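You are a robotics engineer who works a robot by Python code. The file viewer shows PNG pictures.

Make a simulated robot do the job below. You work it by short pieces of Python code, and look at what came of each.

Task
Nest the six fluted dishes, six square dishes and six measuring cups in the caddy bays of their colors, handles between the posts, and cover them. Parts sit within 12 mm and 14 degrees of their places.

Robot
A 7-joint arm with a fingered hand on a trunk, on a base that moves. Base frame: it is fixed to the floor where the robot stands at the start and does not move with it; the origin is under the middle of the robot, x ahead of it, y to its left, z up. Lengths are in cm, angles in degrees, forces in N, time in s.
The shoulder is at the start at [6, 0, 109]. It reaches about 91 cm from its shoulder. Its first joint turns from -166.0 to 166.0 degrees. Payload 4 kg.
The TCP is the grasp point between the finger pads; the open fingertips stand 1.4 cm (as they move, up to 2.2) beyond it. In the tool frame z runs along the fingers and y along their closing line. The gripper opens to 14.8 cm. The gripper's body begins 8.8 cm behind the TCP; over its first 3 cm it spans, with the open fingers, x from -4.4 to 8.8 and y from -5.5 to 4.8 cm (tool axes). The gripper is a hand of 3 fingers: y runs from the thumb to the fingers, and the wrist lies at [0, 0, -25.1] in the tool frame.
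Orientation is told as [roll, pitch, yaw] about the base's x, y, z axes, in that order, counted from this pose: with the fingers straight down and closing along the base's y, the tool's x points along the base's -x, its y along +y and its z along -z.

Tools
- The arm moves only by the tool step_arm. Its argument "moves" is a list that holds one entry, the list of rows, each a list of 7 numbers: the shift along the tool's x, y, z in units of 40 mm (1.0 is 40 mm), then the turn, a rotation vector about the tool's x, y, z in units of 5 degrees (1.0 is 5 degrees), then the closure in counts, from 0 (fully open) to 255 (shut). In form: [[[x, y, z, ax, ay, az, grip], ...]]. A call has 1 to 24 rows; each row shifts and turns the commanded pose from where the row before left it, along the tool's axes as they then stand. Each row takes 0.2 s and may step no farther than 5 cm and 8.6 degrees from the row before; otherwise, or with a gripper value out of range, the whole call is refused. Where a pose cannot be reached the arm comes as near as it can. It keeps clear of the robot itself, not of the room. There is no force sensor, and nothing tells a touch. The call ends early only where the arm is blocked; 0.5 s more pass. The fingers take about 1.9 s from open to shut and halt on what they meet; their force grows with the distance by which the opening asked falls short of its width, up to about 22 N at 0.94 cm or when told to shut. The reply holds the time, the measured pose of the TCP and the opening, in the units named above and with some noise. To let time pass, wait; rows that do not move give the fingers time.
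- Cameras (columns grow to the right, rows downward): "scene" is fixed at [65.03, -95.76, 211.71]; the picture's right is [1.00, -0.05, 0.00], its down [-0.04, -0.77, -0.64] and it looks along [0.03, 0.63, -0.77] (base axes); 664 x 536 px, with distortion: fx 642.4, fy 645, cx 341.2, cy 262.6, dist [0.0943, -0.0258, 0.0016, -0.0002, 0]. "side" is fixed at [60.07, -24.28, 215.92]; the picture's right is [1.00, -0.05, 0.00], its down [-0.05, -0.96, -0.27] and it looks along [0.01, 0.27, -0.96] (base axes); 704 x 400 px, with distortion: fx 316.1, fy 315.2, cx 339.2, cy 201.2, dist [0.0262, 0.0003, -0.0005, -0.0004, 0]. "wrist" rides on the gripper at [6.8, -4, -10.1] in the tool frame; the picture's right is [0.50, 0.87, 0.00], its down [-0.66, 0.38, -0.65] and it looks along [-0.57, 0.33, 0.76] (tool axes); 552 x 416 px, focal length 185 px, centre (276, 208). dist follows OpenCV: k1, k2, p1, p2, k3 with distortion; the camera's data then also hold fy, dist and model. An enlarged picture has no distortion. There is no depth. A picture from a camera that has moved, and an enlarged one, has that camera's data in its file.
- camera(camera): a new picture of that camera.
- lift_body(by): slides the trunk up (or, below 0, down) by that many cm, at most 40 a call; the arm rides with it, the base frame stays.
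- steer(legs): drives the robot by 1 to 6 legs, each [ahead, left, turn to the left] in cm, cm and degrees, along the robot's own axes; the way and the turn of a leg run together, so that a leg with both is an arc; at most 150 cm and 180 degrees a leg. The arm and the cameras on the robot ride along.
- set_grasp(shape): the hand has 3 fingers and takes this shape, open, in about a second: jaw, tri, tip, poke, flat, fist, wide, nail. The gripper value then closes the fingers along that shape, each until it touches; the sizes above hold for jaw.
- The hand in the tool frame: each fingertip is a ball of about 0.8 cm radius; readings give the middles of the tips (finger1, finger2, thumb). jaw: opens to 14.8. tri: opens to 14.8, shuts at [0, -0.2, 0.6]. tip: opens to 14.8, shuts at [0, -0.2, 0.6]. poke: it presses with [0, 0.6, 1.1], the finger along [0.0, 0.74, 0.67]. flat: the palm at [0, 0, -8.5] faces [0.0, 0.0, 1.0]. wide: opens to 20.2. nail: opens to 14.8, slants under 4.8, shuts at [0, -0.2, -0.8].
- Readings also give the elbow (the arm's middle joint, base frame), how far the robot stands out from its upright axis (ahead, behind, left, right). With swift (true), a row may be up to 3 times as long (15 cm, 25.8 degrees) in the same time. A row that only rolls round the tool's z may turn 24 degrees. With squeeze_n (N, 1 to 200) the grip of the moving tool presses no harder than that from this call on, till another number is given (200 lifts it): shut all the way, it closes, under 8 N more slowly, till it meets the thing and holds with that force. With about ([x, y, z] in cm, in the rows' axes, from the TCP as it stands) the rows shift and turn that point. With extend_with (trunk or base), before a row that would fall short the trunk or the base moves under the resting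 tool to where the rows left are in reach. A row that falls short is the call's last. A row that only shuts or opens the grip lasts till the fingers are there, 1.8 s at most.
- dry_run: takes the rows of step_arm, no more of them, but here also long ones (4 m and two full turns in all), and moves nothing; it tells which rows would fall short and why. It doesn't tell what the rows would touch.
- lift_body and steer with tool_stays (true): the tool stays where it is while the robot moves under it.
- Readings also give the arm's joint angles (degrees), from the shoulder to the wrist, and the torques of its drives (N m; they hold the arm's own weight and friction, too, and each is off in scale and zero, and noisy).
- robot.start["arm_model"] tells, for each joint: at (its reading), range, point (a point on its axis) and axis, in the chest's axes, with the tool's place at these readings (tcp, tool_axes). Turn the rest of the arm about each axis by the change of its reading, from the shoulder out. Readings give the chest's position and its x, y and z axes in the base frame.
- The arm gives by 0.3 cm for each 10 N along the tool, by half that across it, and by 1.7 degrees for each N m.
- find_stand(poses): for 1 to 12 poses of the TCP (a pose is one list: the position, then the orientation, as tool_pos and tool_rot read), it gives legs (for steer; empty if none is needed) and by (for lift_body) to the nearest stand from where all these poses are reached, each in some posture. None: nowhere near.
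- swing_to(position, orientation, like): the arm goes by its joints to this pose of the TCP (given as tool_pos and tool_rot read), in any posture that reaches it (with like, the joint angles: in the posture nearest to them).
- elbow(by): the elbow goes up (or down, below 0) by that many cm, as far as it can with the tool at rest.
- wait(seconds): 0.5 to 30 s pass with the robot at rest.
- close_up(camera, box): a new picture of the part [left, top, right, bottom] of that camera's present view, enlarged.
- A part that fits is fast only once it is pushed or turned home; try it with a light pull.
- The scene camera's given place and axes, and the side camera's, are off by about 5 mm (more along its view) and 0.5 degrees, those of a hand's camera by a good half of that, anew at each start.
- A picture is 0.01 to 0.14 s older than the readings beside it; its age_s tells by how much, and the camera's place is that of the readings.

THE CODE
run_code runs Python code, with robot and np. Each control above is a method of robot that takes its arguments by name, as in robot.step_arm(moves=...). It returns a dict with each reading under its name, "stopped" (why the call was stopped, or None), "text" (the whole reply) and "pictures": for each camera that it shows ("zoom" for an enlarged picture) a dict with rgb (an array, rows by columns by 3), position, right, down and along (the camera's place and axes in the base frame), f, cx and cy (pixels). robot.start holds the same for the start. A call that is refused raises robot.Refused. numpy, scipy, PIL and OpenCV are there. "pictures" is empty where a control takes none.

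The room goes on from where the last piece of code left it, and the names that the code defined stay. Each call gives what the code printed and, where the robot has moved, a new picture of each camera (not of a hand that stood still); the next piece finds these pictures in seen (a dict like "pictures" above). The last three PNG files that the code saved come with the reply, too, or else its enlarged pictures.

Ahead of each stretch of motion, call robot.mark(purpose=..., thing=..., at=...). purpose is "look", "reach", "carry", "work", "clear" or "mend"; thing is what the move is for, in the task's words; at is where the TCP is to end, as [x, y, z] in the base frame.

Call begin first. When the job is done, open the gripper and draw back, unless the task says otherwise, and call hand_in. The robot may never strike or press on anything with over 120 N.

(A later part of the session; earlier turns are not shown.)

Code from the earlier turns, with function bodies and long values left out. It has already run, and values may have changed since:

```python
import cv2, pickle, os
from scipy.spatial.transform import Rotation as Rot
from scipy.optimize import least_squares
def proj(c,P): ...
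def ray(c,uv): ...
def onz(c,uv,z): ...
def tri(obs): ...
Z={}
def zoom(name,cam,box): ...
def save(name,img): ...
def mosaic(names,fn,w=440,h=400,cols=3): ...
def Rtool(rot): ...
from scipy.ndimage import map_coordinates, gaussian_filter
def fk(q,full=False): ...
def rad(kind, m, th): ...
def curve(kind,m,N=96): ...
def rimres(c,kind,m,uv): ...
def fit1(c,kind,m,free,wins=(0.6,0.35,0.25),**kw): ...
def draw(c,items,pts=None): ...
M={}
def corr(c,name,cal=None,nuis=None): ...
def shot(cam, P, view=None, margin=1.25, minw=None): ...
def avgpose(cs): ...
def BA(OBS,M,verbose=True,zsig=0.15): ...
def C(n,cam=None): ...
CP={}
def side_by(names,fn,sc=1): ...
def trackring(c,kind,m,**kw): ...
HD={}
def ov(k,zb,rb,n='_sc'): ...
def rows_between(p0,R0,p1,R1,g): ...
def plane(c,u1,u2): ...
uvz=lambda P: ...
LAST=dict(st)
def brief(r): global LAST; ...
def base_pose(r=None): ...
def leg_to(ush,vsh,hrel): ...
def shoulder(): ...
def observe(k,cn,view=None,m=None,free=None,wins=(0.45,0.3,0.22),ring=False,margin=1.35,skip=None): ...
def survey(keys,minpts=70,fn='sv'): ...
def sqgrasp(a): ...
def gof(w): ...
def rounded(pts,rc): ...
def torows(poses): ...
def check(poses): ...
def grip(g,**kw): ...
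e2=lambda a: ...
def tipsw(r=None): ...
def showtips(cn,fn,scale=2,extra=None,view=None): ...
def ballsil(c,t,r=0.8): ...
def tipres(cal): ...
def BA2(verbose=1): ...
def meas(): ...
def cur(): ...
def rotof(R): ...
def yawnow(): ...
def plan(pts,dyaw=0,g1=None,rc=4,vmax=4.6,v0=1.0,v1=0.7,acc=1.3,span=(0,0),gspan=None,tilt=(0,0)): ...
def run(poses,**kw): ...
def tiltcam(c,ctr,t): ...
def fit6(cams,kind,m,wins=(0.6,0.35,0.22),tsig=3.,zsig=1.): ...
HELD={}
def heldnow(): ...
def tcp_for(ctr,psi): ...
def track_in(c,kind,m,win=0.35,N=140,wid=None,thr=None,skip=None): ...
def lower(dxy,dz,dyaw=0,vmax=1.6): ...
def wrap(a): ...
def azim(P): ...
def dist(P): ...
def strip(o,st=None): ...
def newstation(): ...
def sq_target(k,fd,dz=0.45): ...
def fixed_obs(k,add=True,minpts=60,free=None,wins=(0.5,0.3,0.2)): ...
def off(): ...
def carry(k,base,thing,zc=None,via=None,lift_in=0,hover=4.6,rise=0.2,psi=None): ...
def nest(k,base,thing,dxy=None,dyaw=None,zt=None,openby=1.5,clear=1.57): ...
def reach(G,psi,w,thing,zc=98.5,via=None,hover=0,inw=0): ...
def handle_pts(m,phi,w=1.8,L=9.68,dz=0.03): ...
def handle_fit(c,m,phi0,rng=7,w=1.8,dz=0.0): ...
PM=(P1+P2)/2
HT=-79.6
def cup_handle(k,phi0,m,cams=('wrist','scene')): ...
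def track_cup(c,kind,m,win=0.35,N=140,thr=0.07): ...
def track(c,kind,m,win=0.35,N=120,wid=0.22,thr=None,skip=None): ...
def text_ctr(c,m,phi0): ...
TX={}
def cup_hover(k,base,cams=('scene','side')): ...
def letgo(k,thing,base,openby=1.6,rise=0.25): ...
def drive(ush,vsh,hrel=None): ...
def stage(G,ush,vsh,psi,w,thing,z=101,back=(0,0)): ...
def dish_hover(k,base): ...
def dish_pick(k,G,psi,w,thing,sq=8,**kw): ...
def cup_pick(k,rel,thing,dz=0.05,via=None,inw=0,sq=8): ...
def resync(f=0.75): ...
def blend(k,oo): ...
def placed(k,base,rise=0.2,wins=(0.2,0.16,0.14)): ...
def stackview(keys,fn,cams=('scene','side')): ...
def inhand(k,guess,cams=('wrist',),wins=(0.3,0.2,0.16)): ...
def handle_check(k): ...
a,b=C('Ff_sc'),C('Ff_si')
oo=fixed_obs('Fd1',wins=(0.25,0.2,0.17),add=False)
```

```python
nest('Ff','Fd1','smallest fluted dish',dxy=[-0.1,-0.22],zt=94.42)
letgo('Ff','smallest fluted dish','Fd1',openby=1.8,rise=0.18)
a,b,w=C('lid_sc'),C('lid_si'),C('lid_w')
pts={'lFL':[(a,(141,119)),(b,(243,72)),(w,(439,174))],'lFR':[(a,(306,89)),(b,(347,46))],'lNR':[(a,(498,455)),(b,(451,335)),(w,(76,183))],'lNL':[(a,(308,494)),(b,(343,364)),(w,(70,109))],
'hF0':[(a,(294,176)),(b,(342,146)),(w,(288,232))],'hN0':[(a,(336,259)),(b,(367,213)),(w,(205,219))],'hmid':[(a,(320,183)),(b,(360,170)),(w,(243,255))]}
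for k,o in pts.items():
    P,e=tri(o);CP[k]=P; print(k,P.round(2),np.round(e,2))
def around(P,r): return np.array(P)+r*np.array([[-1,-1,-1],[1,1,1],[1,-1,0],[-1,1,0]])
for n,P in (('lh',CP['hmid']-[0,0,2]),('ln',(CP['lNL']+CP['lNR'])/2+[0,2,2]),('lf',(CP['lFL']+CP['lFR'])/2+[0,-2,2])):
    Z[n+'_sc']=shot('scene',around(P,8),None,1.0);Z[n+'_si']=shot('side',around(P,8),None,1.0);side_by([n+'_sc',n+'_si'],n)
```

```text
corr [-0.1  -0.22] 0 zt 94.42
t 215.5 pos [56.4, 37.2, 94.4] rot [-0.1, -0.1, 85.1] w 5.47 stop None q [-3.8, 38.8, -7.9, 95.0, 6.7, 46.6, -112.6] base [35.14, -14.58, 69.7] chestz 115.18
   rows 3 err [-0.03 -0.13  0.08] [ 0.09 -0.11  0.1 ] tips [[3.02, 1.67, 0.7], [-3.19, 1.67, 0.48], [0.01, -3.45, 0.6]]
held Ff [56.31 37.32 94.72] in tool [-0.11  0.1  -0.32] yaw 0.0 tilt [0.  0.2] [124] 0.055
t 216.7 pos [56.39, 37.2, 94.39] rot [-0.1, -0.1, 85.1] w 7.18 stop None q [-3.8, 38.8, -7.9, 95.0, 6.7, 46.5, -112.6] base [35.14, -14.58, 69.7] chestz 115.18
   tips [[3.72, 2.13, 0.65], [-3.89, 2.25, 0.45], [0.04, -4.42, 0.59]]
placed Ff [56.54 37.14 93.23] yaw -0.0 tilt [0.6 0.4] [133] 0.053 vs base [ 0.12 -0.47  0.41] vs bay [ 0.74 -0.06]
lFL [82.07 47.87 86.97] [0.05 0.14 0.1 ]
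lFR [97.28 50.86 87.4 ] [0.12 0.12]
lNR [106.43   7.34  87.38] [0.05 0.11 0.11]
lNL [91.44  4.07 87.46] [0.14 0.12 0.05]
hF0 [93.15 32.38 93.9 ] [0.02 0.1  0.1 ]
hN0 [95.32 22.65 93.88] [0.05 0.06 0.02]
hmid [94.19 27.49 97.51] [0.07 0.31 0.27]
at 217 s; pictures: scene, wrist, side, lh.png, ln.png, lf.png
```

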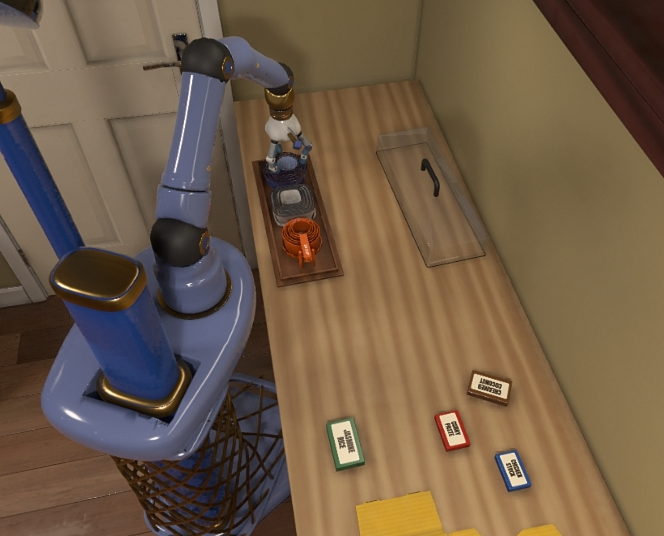

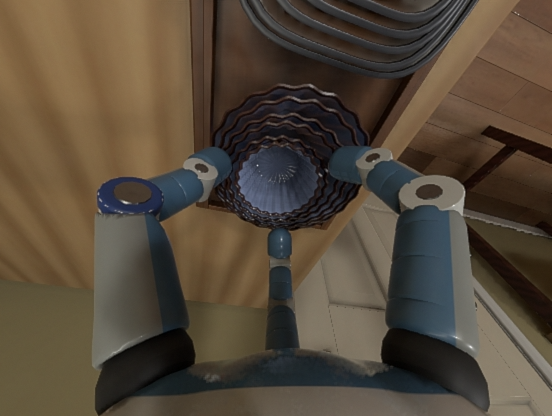

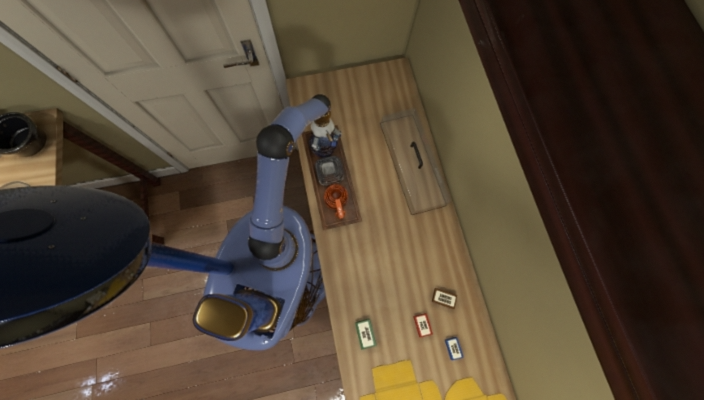

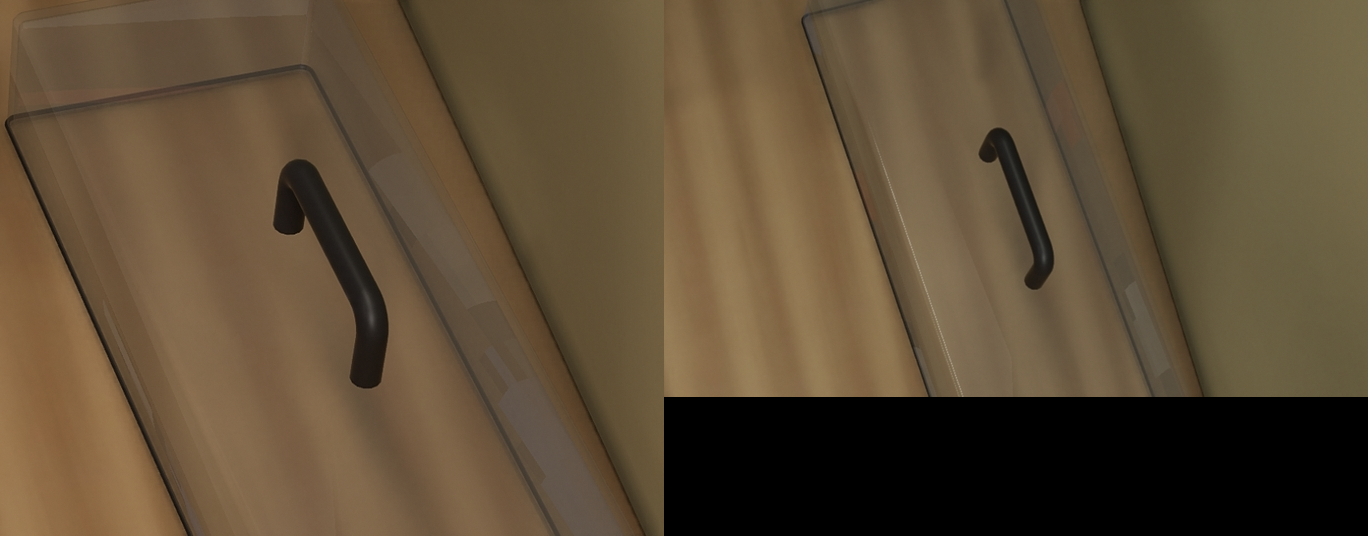

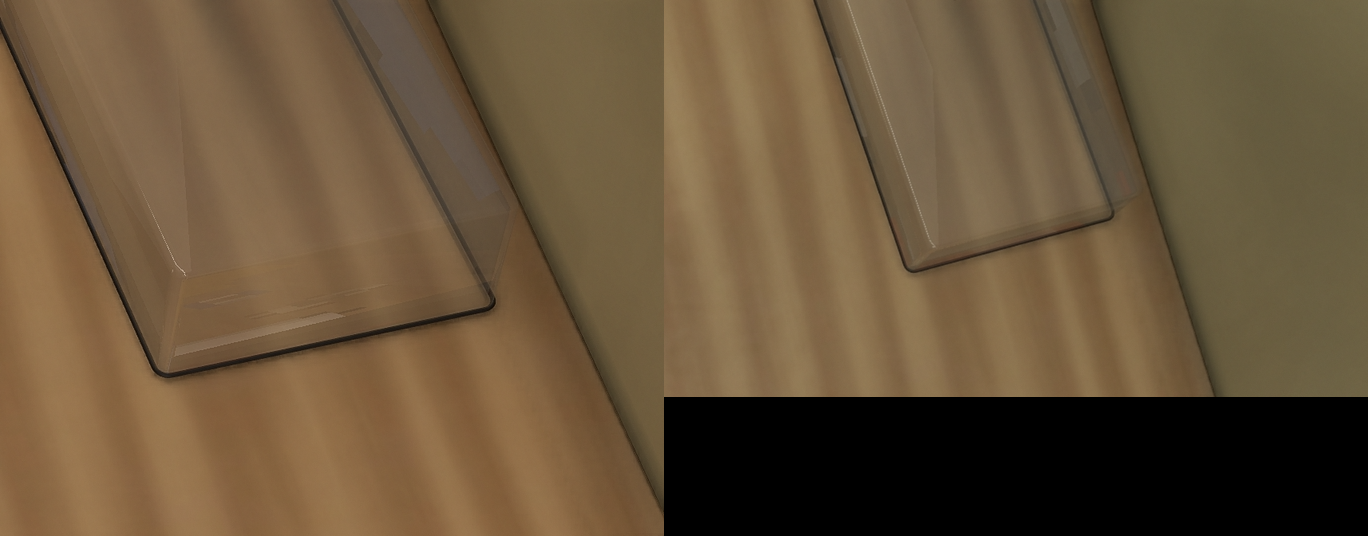

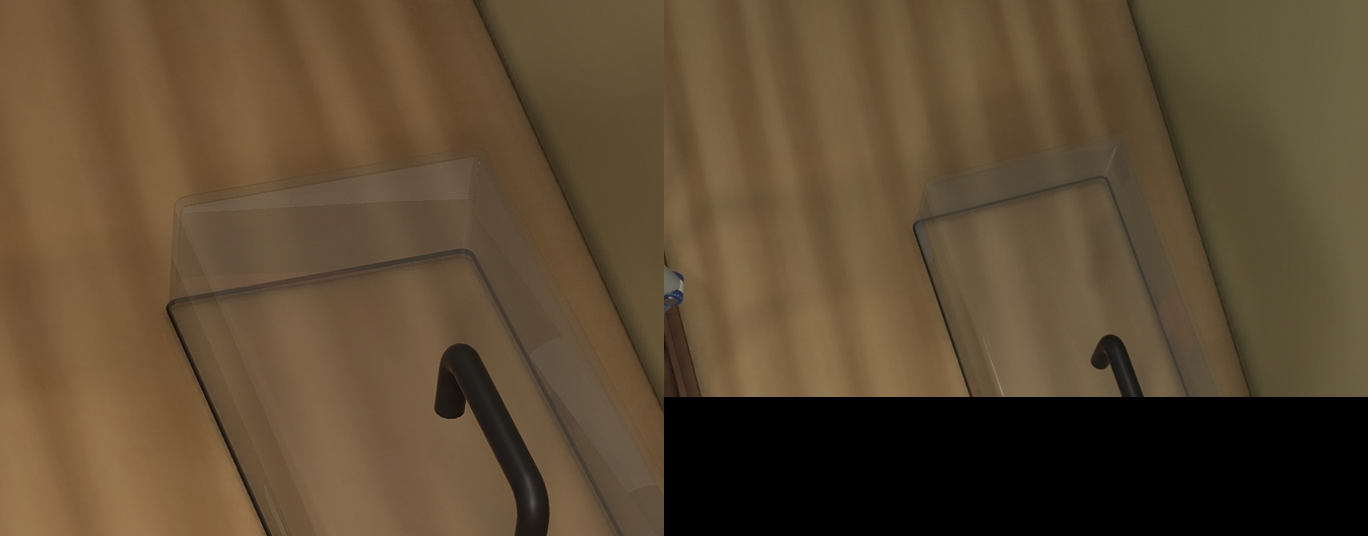

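```python
def rectpts(p,n=(14,36),inset=1.0):
    # p: x,y,z,yaw,tiltu,tiltv,hu,hv
    R=Rot.from_euler('z',p[3],degrees=True).as_matrix()@Rot.from_rotvec(np.radians([p[4],p[5],0])).as_matrix()
    L=[];T=[]
    for s in(1,-1):
        for t in np.linspace(-p[7]+inset,p[7]-inset,n[1]): L.append([s*p[6],t,0]);T.append([0,1,0])
        for t in np.linspace(-p[6]+inset,p[6]-inset,n[0]): L.append([t,s*p[7],0]);T.append([1,0,0])
    return np.array(L)@R.T+p[:3],np.array(T)@R.T
def rectloop(p,dz=0):
    R=Rot.from_euler('z',p[3],degrees=True).as_matrix()@Rot.from_rotvec(np.radians([p[4],p[5],0])).as_matrix()
    return np.array([[a*p[6],b*p[7],dz] for a,b in((1,1),(1,-1),(-1,-1),(-1,1))])@R.T+p[:3]
def rect_track(c,p,win,thr=0.12,wid=0.25):
    P,T=rectpts(p);dep=(P-c['position'])@c['along'];uv=proj(c,P)-0.5;tg=proj(c,P+0.05*T)-0.5-uv;tg/=np.linalg.norm(tg,axis=1,keepdims=True)+1e-9;nr=np.stack([tg[:,1],-tg[:,0]],1)
    n3=np.cross(T,P-c['position']);n3/=np.linalg.norm(n3,axis=1,keepdims=True);s=np.abs(((proj(c,P+0.01*n3)-0.5-uv)*nr).sum(1))/0.01
    im=c['rgb'].astype(np.float32);g=gaussian_filter(-np.log(im[...,0]+6),0.7);ts=np.linspace(-win,win,61)
    def samp(o):
        xy=uv[:,None,:]+(ts[None,:]*s[:,None]+np.reshape(o,(-1,1)))[...,None]*nr[:,None,:]
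        return sum(map_coordinates(g,[xy[...,1]+k*tg[:,None,1],xy[...,0]+k*tg[:,None,0]],order=1,mode='nearest') for k in (-3,-1.5,0,1.5,3))/5
    o=np.maximum(2,wid*s);c0=(samp(0*s)+samp(0.06*s)+samp(-0.06*s))/3;sc=np.minimum(c0-samp(o),c0-samp(-o));j=sc.argmax(1);out=uv+(ts[j]*s)[:,None]*nr;H,W=g.shape
    ok=(sc.max(1)>thr)&(j>0)&(j<60)&(out[:,0]>5)&(out[:,0]<W-5)&(out[:,1]>5)&(out[:,1]<H-5)&(dep>2)
    return np.where(ok)[0],out[ok]+0.5
def rect_fit(cams,p,free,wins=(0.6,0.35,0.2),prior=None):
    p=np.array(p,float);p0=p.copy()
    for win in wins:
        tr=[rect_track(c,p,win) for c in cams]
        def f(x):
            q=p.copy();q[free]=x;P,T=rectpts(q);out=[]
            for c,(i,uv) in zip(cams,tr):
                if len(i): n=np.cross(ray(c,uv),T[i]);n/=np.linalg.norm(n,axis=1,keepdims=True);out.append(((P[i]-c['position'])*n).sum(1))
            return np.concatenate(out+[(x-p0[free])*0.02])
        s=least_squares(f,p[free],loss='cauchy',f_scale=0.06);p[free]=s.x
    r=f(s.x);return p,[len(t[0]) for t in tr],np.sqrt(np.mean(r[np.abs(r)<0.2]**2)),[draw(c,[rectloop(p)],t[1]) for c,t in zip(cams,tr)]
ctr=np.mean([CP[k] for k in('lFL','lFR','lNR','lNL')],0)
cams=[C(n) for n in('lid_sc','lid_si','ln_sc','ln_si','lf_sc','lf_si','lid_w')]
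LID,n,e,ims=rect_fit(cams,[ctr[0],ctr[1],87.3,12,0,0,7.7,22.35],[0,1,2,3,6,7]);print(LID.round(2),n,e)
# handle bar: two silhouettes' middle lines
def bar_plane(c,P,T):
    pts=[]
    for t in np.linspace(-2.5,2.5,11):
        Q=P+t*T;uv=proj(c,Q)[0]-0.5;tg=proj(c,Q+0.1*T)[0]-0.5-uv;tg/=np.linalg.norm(tg);nr=np.array([tg[1],-tg[0]]);s=c['f']/((Q-c['position'])@c['along'])
        ts=np.arange(-1.4*s,1.4*s,0.25);v=map_coordinates(c['rgb'][...,0].astype(float),[uv[1]+ts*nr[1],uv[0]+ts*nr[0]],order=1);k=v<(v[:5].mean()+v[-5:].mean())/2*0.68
        a,b=ts[k].min(),ts[k].max();pts.append((uv+(a+b)/2*nr+0.5,(b-a)/s))
    D=ray(c,[p[0] for p in pts]);n=np.cross(D.mean(0),T);n/=np.linalg.norm(n);return n,n@c['position'],np.median([p[1] for p in pts])
T=e2(LID[3]+90);pl=[bar_plane(C(n),CP['hmid'],T) for n in('lh_sc','lh_si','lid_w')]
BAR=np.linalg.lstsq(np.array([p[0] for p in pl]+[T]),np.array([p[1] for p in pl]+[T@LID[:3]]),rcond=None)[0];print('bar',BAR.round(2),[round(p[2],2) for p in pl])
a,w=C('r1_sc'),C('r1_w');a3,w3=C('r3_sc'),C('r3_w')
cor={'NL':tri([(a,(176,475)),(w,(79,7))]),'NR':tri([(a,(573,403)),(w,(72,319))]),'FL':tri([(a3,(137,197)),(w3,(492,130))]),'FR':tri([(a3,(478,146)),(w3,(320,361))]),'rNL':tri([(a,(196,432)),(w,(95,50))]),'rFL':tri([(a3,(160,192)),(w3,(467,161))])}
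for k,v in cor.items(): print(k,v[0].round(2),np.round(v[1],2))
side_by([ims[0],ims[2]],'lidfit')
```

```text
[94.21 27.33 87.43 12.26  0.    0.    7.8  22.3 ] [96, 75, 46, 44, 40, 40, 63] 0.023909203587326268
bar [94.14 27.31 97.65] [np.float64(1.37), np.float64(1.4), np.float64(1.43)]
NL [54.33 -0.45 87.73] [0.06 0.06]
NR [70.52  2.47 87.83] [0.04 0.04]
FL [46.08 44.54 87.46] [0.12 0.12]
FR [62.45 47.62 87.47] [0.01 0.01]
rNL [55.17  0.79 88.9 ] [0.03 0.03]
rFL [47.4  43.63 88.73] [0.03 0.03]
at 217 s; pictures: lidfit.png
```

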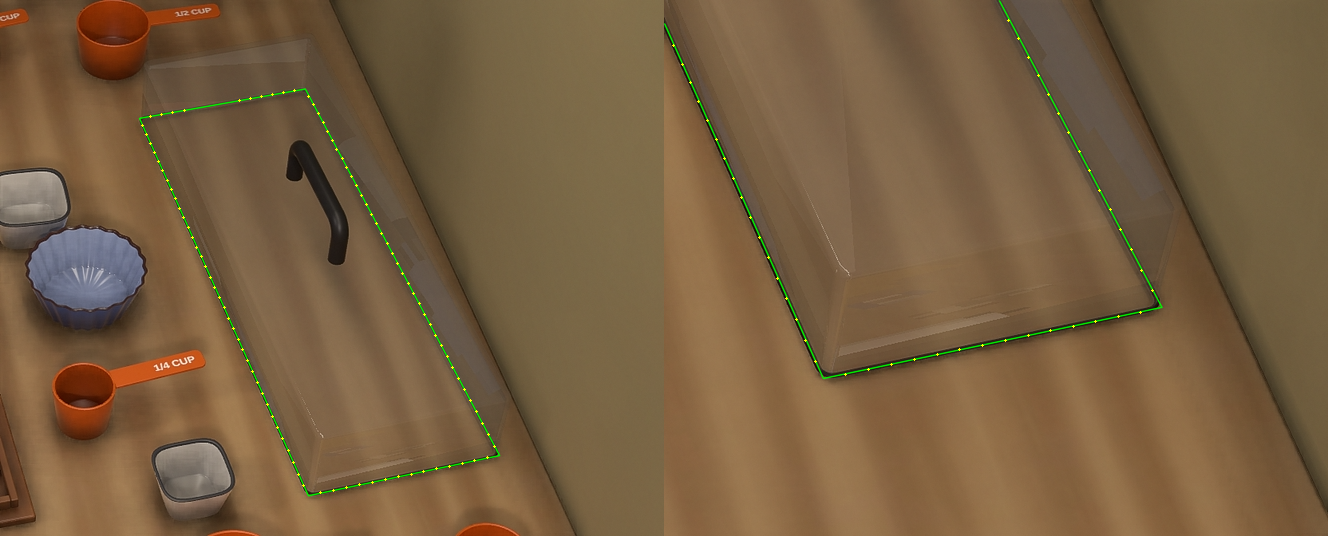

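```python
CAD=np.array([58.31,23.43,88.9,10.27,0,0,7.15,21.7]);CB=np.array([58.31,23.43,87.9,10.27,0,0,8.22,22.78])
def ov(c): return draw(c,[rectloop(CAD),rectloop(CB)])
n1=corr(shot('scene',around([61,5,89],8),None,1.0),'scene');n2=corr(shot('side',around([61,5,89],8),None,1.0),'side')
side_by([ov(n1),ov(n2)],'c1');side_by([ov(C('r3_sc')),ov(C('r3_si'))],'c2');side_by([ov(C('r1_w')),ov(C('r3_w'))],'c3')
```

```text
at 217 s; pictures: c1.png, c2.png, c3.png
```

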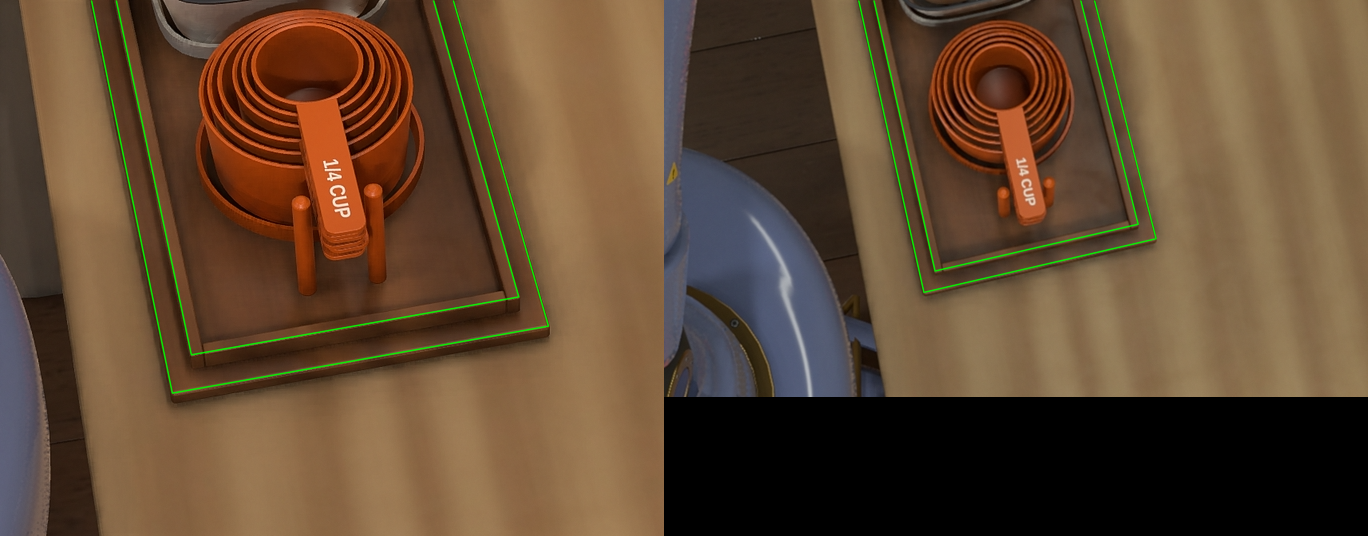

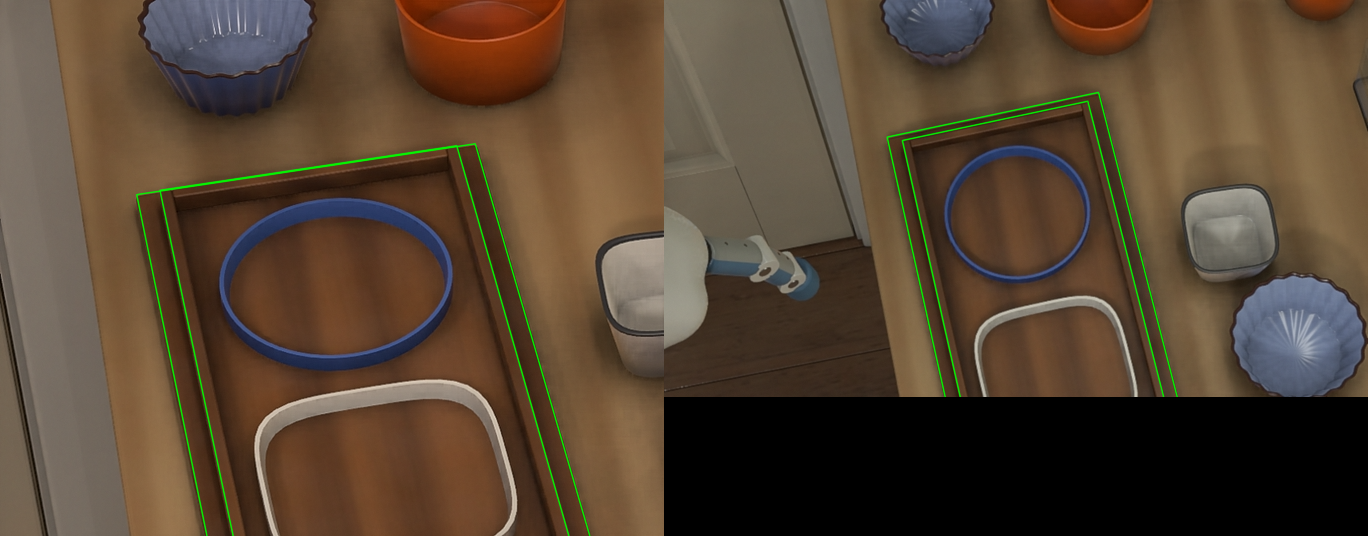

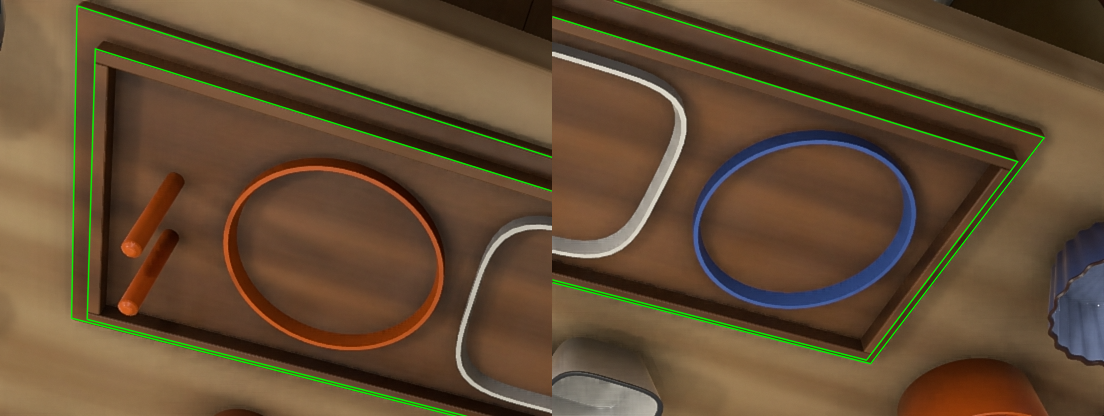

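```python
CAD[:2]=CB[:2]=[58.34,23.39]
psi=LID[3]-90;GL=np.r_[94.18,27.32,97.75]+0.5*e2(LID[3])
stage(GL,35.4,-3,psi,5.8,'cover',z=103.5,back=(3,0))
resync(0.5);print(dist(GL))
wv=robot.camera(camera='wrist')['pictures']['wrist'];cw=corr(wv,'wrist')
p,n,e,ims=rect_fit([cw],LID,[0,1,3],wins=(0.5,0.3));print(p.round(2),n,e)
cb=corr(shot('wrist',around(BAR,6),wv,1.0),'wrist');save('bar',draw(cb,[np.array([BAR+s*3.5*e2(LID[3]+90)+[0,0,0] for s in(-1,1)])]))
stackview(['Fe1'],'stF');stackview(['Sa1'],'stS')
```

```text
t 222.0 pos [93.45, 15.82, 103.58] rot [-0.4, -0.1, -77.6] w 5.78 stop None q [29.6, 58.8, -41.8, 48.9, 35.0, 82.3, -2.9] base [35.14, -14.58, 69.7] chestz 115.22
   rows 24 err [-0.11 -0.21  0.08] [-0.18  0.37  0.14] tips [[3.18, 1.9, 0.54], [-3.36, 1.9, 0.56], [-0.06, -3.63, 0.55]]
t 223.4 pos [91.75, 26.74, 103.7] rot [-0.2, -0.1, -77.7] w 5.78 stop None q [29.5, 58.7, -41.9, 49.2, 35.0, 82.1, -3.0] base [33.2, -3.36, 69.5] chestz 115.14
leg [9.6 5.6 0. ] shoulder [[35.4, -3.1, 115.1]] heading 61.1 cmd-meas [ 0.01  0.07 -0.2 ] -0.15
64.39350426043231
[94.19 27.35 87.43 12.15  0.    0.    7.8  22.3 ] [35] 0.025396791523015307
at 223 s; pictures: scene, wrist, side, bar.png, stF.png, stS.png
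```

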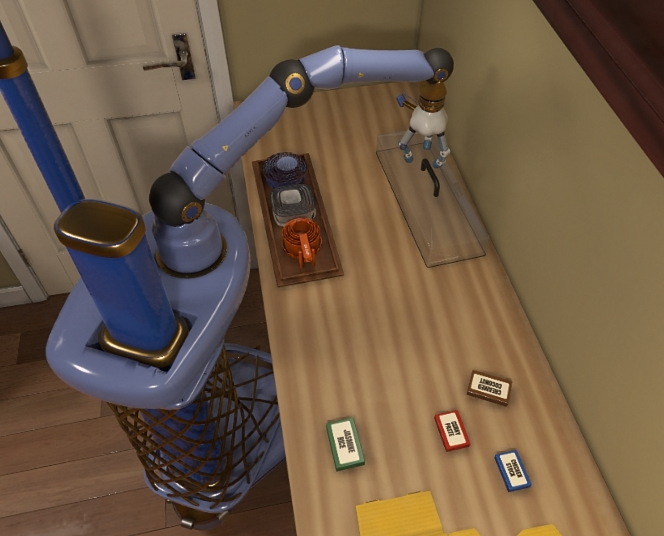

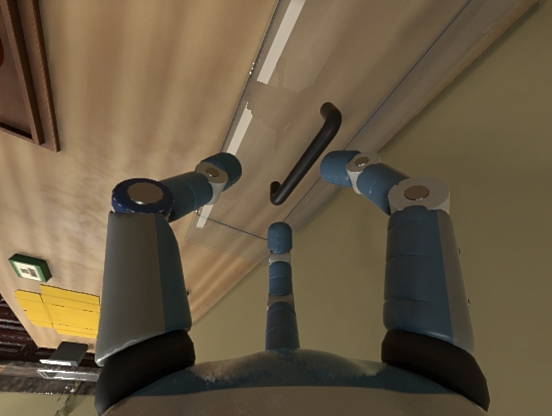

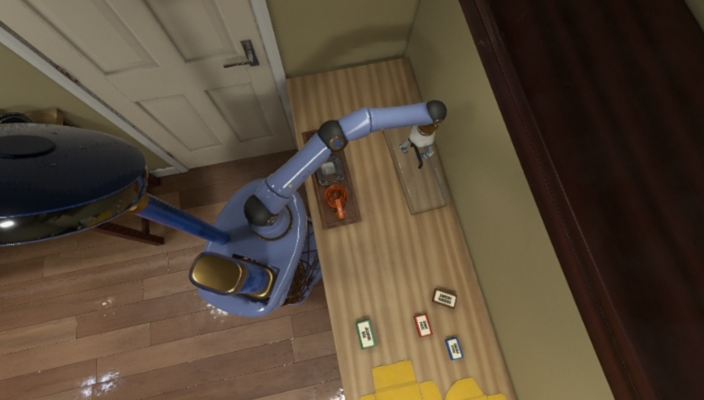

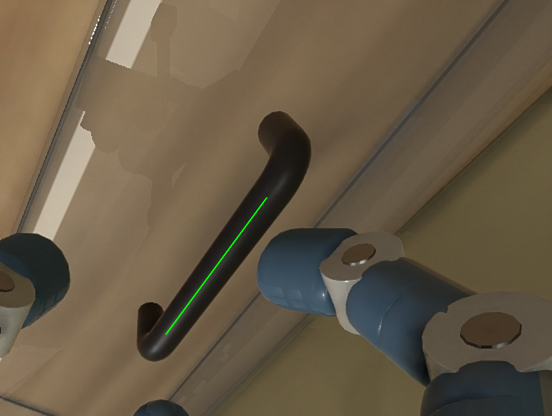

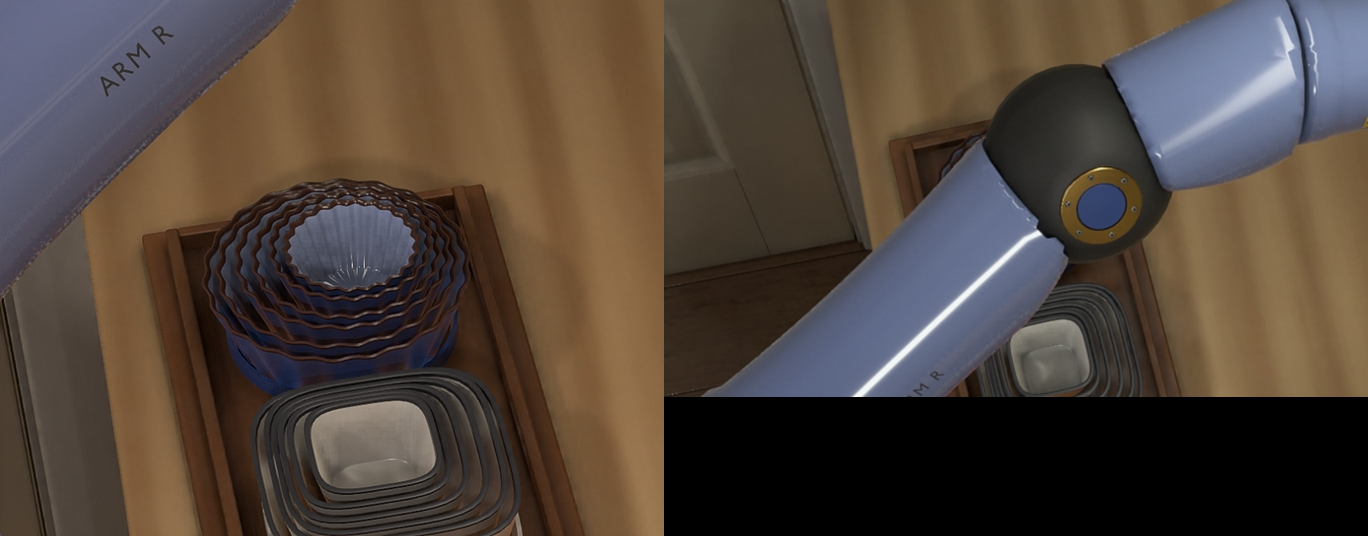

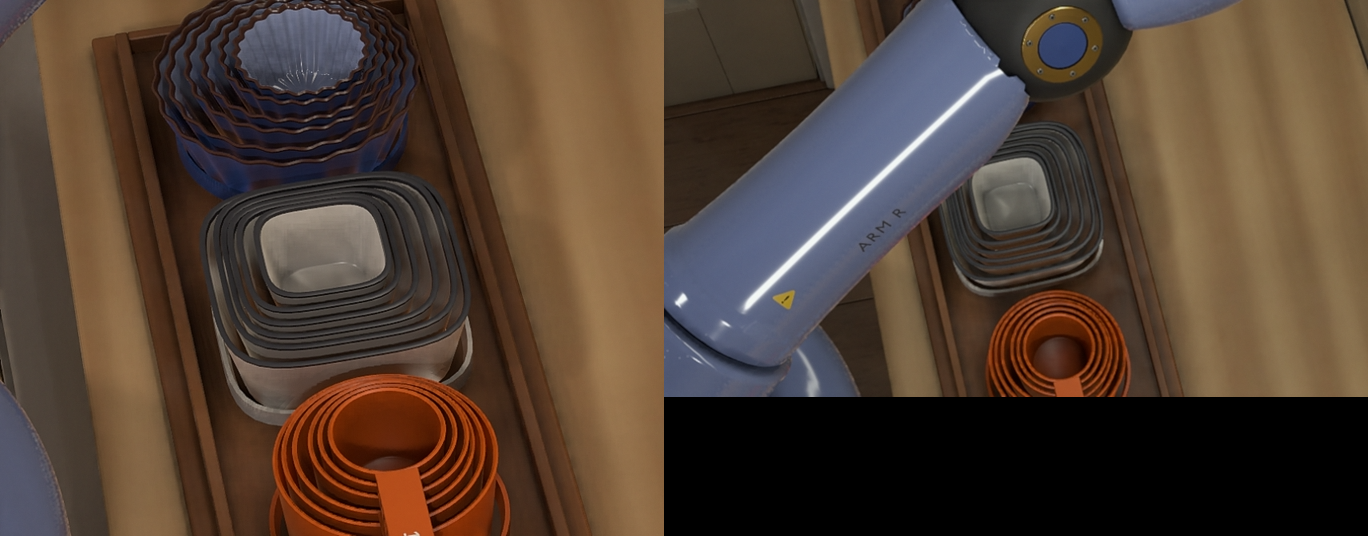

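```python
order={'F':['Fe','Fb','Fc','Fa','Fd','Ff'],'S':['Sa','Sf','Sb','Se','Sc','Sd'],'C':['C1','C34','C23','C12','C13','C14']}
for k in('Ff1','Sd1','C141'): oo=fixed_obs(k,wins=(0.25,0.2,0.15),add=False);blend(k,oo)
tiles=[]
for kind,ks in order.items():
    c=corr(shot('scene',curve(kind,M[ks[0]+'1'])[0],None,1.0),'scene');big=dict(c);s=2.2
    big['rgb']=cv2.resize(c['rgb'],None,fx=s,fy=s,interpolation=cv2.INTER_CUBIC);big['f']=c['f']*s;big['cx']=c['cx']*s;big['cy']=c['cy']*s
    im=big['rgb'].copy()
    for k in ks:
        for p in proj(big,curve(kind,M[k+'1'],48)[0]): cv2.circle(im,(int(p[0]),int(p[1])),1,(0,255,0),-1)
        d=(M[k+'1']-M[kind+'r'])[:2];print(k,d.round(2),round(float(np.hypot(*d)),2),M[k+'1'][2].round(2),np.degrees(M[k+'1'][4]).round(1),end=' | ')
    print();H,W=im.shape[:2];tiles.append(im[H//2-250:H//2+290,W//2-320:W//2+320])
side_by(tiles,'allstacks')
```

```text
Ff1 scene [56.54 37.06 93.23] -0.0 134 0.06 True
   Ff1 side [56.59 37.21 93.23] -0.0 14 0.078 False
   Sd1 scene [57.59 24.5  93.06] 10.4 138 0.021 True
   Sd1 side [57.58 24.41 93.06] 9.9 108 0.026 True
   C141 scene [60.37 12.9  93.81] 0.0 140 0.011 True
   C141 side [60.37 12.83 93.81] 0.0 140 0.03 True
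Fe [-0.02 -0.28] 0.28 92.01 -0.0 | Fb [ 0.02 -0.22] 0.22 92.1 -0.0 | Fc [0.3  0.17] 0.34 92.3 -0.0 | Fa [ 0.45 -0.08] 0.45 92.65 -0.0 | Fd [0.62 0.41] 0.74 92.82 -0.0 | Ff [ 0.74 -0.12] 0.75 93.23 -0.0 | 
Sa [-0.1  -0.08] 0.13 91.93 10.3 | Sf [-0.11  0.05] 0.12 92.18 10.2 | Sb [-0.25 -0.06] 0.26 92.43 10.4 | Se [-0.57 -0.12] 0.58 92.65 10.7 | Sc [-0.71 -0.04] 0.71 92.8 10.5 | Sd [-0.54  0.  ] 0.54 93.06 10.3 | 
C1 [-0.01 -0.01] 0.02 92.55 -0.0 | C34 [-0.17  0.06] 0.18 92.83 0.0 | C23 [-0.14  0.14] 0.2 93.11 0.0 | C12 [0.16 0.25] 0.29 93.39 -0.0 | C13 [0.15 0.25] 0.29 93.6 -0.0 | C14 [0.1  0.22] 0.25 93.81 0.0 |
at 223 s; pictures: allstacks.png
```

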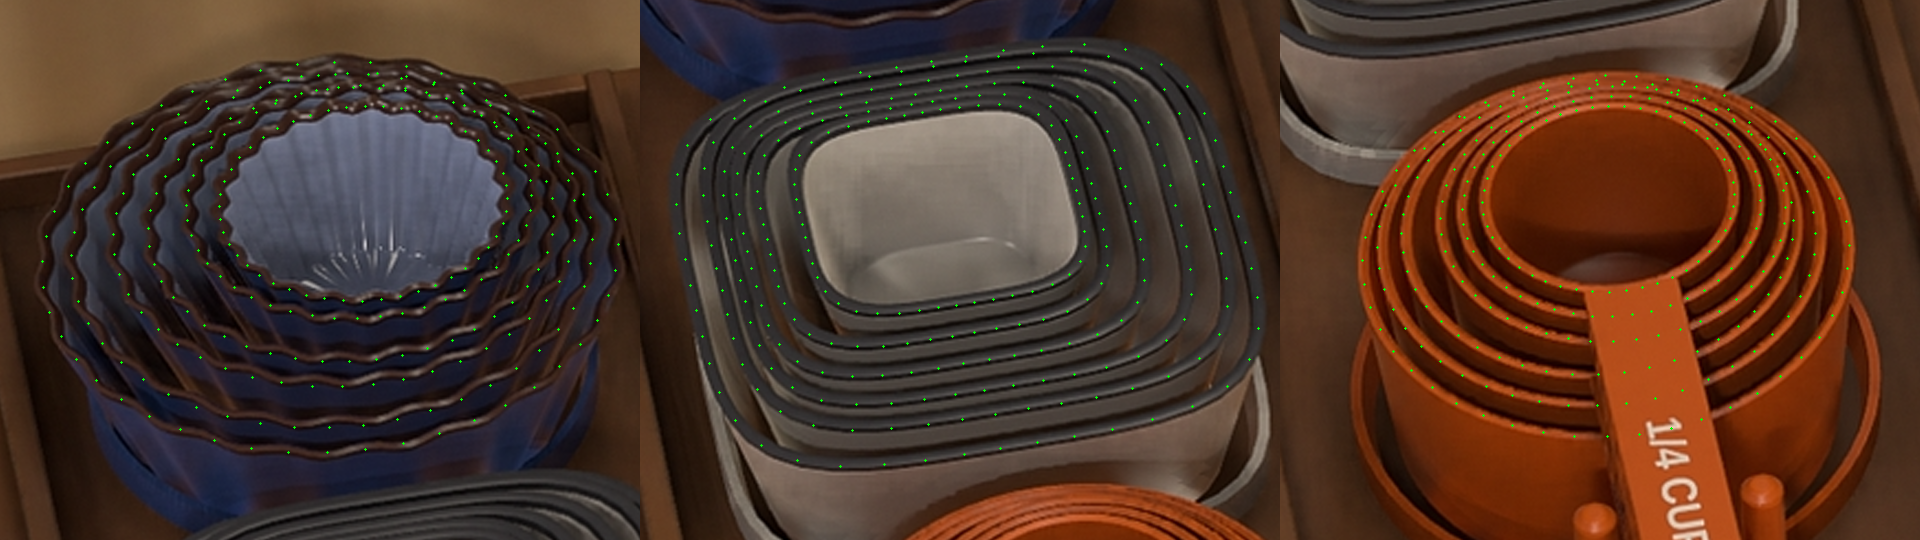

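```python
robot.mark(purpose='reach',thing='cover',at=[float(v) for v in GL])
run(plan([GL+[0,0,4.6],GL],LID[3]-0.05-90-yawnow(),None,rc=[(2.5,1.8)],span=(0,3),v1=0.4,acc=0.9,vmax=2.5))
grip(255,squeeze_n=200)
def lidshots(p,wrist=True):
    cams=[];L=rectloop(p)
    for cn in('scene','side'):
        for s in(1,-1):
            q=p[:3]+s*13*e2(p[3]+90);cams.append(corr(shot(cn,around(q,11),None,1.0),cn))
    if wrist: cams.append(corr(robot.camera(camera='wrist')['pictures']['wrist'],'wrist'))
    return cams
LH,n,e,ims=rect_fit(lidshots(LID),LID,[0,1,2,3,4,5]);print(LH.round(2),n,e);side_by([ims[0],ims[1]],'lidfit')
```

```text
t 225.3 pos [94.66, 27.66, 97.82] rot [-0.2, -0.1, -77.7] w 5.78 stop None q [34.7, 68.9, -39.2, 36.7, 36.4, 82.0, 0.0] base [33.2, -3.38, 69.5] chestz 115.1
   rows 5 err [-0.01  0.23  0.07] [-0.14  0.17  0.09] tips [[3.18, 1.9, 0.54], [-3.36, 1.9, 0.56], [-0.06, -3.63, 0.55]]
t 227.2 pos [94.69, 27.66, 97.78] rot [-0.2, -0.1, -77.7] w 1.48 stop None q [34.8, 68.9, -39.2, 36.6, 36.4, 82.0, 0.0] base [33.2, -3.38, 69.5] chestz 115.1
   tips [[0.97, 0.7, 0.67], [-1.22, 0.76, 0.67], [0.02, -2.06, 0.6]]
[94.16 27.28 87.47 12.26 -0.08  0.11  7.8  22.3 ] [49, 67, 16, 55, 37] 0.020953988925610508
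at 227 s; pictures: scene, wrist, side, lidfit.png
```

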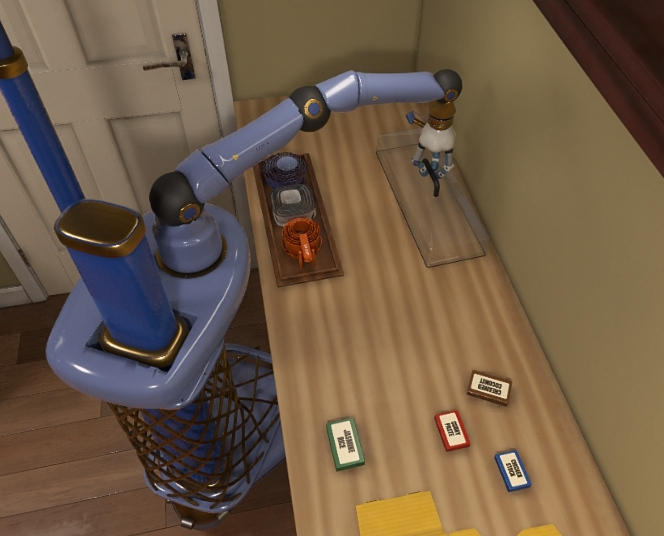

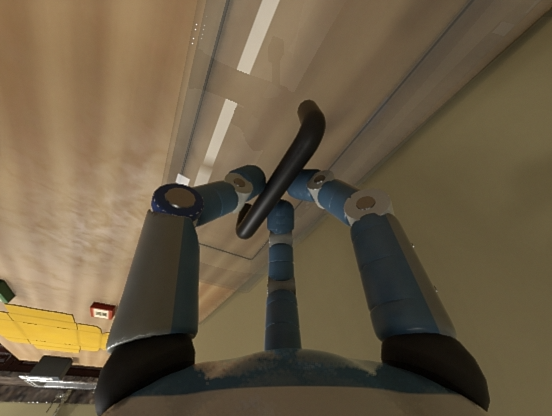

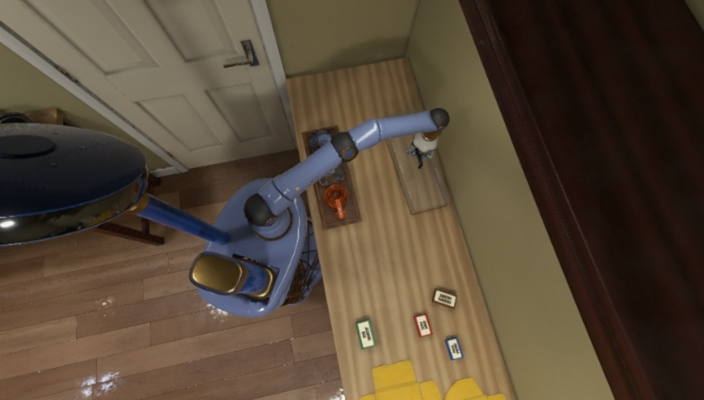

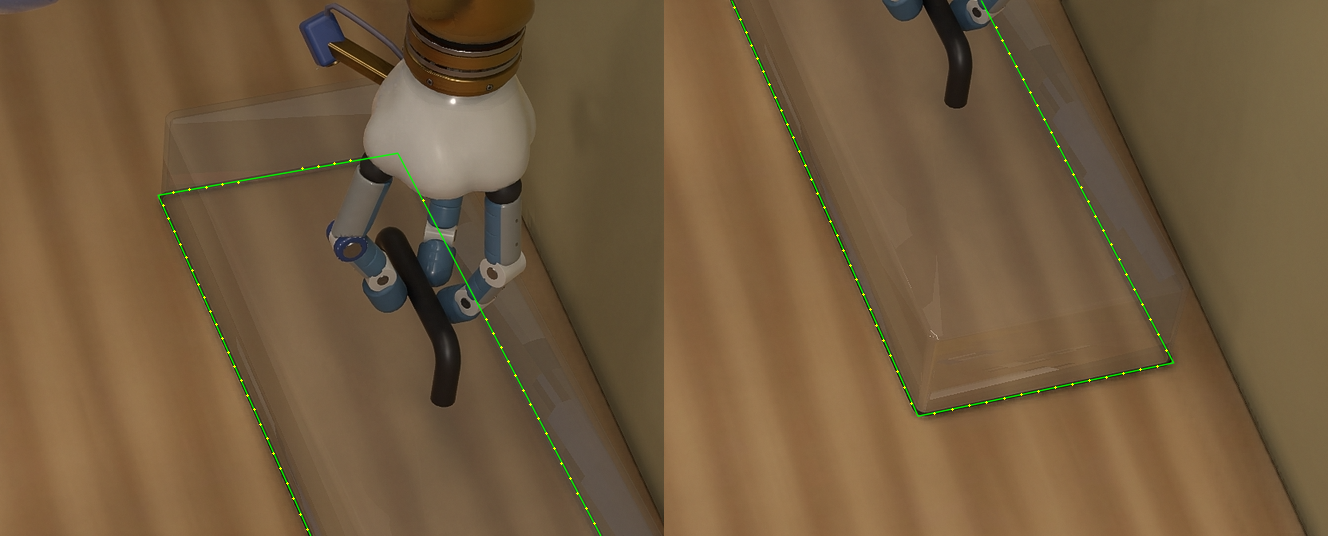

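```python
p,R=meas();LREL=R.T@(LH[:3]-p);LY=LH[3]-LAST['tool_rot'][2];print(LREL,LY)
psi=CAD[3]-LY;PL=np.r_[CAD[:2],LH[2]+0.8]-Rtool([0,0,psi])@LREL
robot.mark(purpose='carry',thing='cover',at=[float(v) for v in PL])
p,_=cur();zc=p[2]+10.5
run(plan([np.r_[(p-4*e2(azim(p)))[:2],zc],np.r_[PL[:2],zc],np.r_[PL[:2],p[2]+8.0]],psi-yawnow(),None,rc=[(5,7),(5,2)],span=(4,2),vmax=3.4,v0=0.6,v1=0.4,acc=0.6))
def lidnow():
    p,R=meas();q=LH.copy();q[:3]=p+R@LREL;q[3]=LY+LAST['tool_rot'][2];return q
L2,n,e,ims=rect_fit(lidshots(lidnow()),lidnow(),[0,1,2,3,4,5],wins=(0.8,0.4,0.2));print(lidnow().round(2));print(L2.round(2),n,e);side_by([ims[0],ims[1]],'lidfit');side_by([ims[2],ims[3]],'lidfit2')
```

```text
[-0.23691848 -0.5581467  10.3096566 ] 89.96308308615286
t 231.0 pos [58.95, 23.77, 105.89] rot [0.1, 0.0, -79.7] w 0.0 stop None q [-28.0, 3.2, -55.9, 127.8, 3.3, 50.4, 29.1] base [33.2, -3.38, 69.5] chestz 115.15
   rows 17 err [0.1  0.05 0.14] [ 0.02 -0.1  -0.01] tips [[0.52, 0.26, 0.56], [-0.55, 0.18, 0.53], [0.06, -0.59, 0.5]]
[58.46 23.44 95.58 10.26 -0.08  0.11  7.8  22.3 ]
[57.72 28.91 88.8  10.33  0.5   2.91  7.8  22.3 ] [17, 31, 10, 24, 3] 0.027265460621348124
at 231 s; pictures: scene, wrist, side, lidfit.png, lidfit2.png
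```

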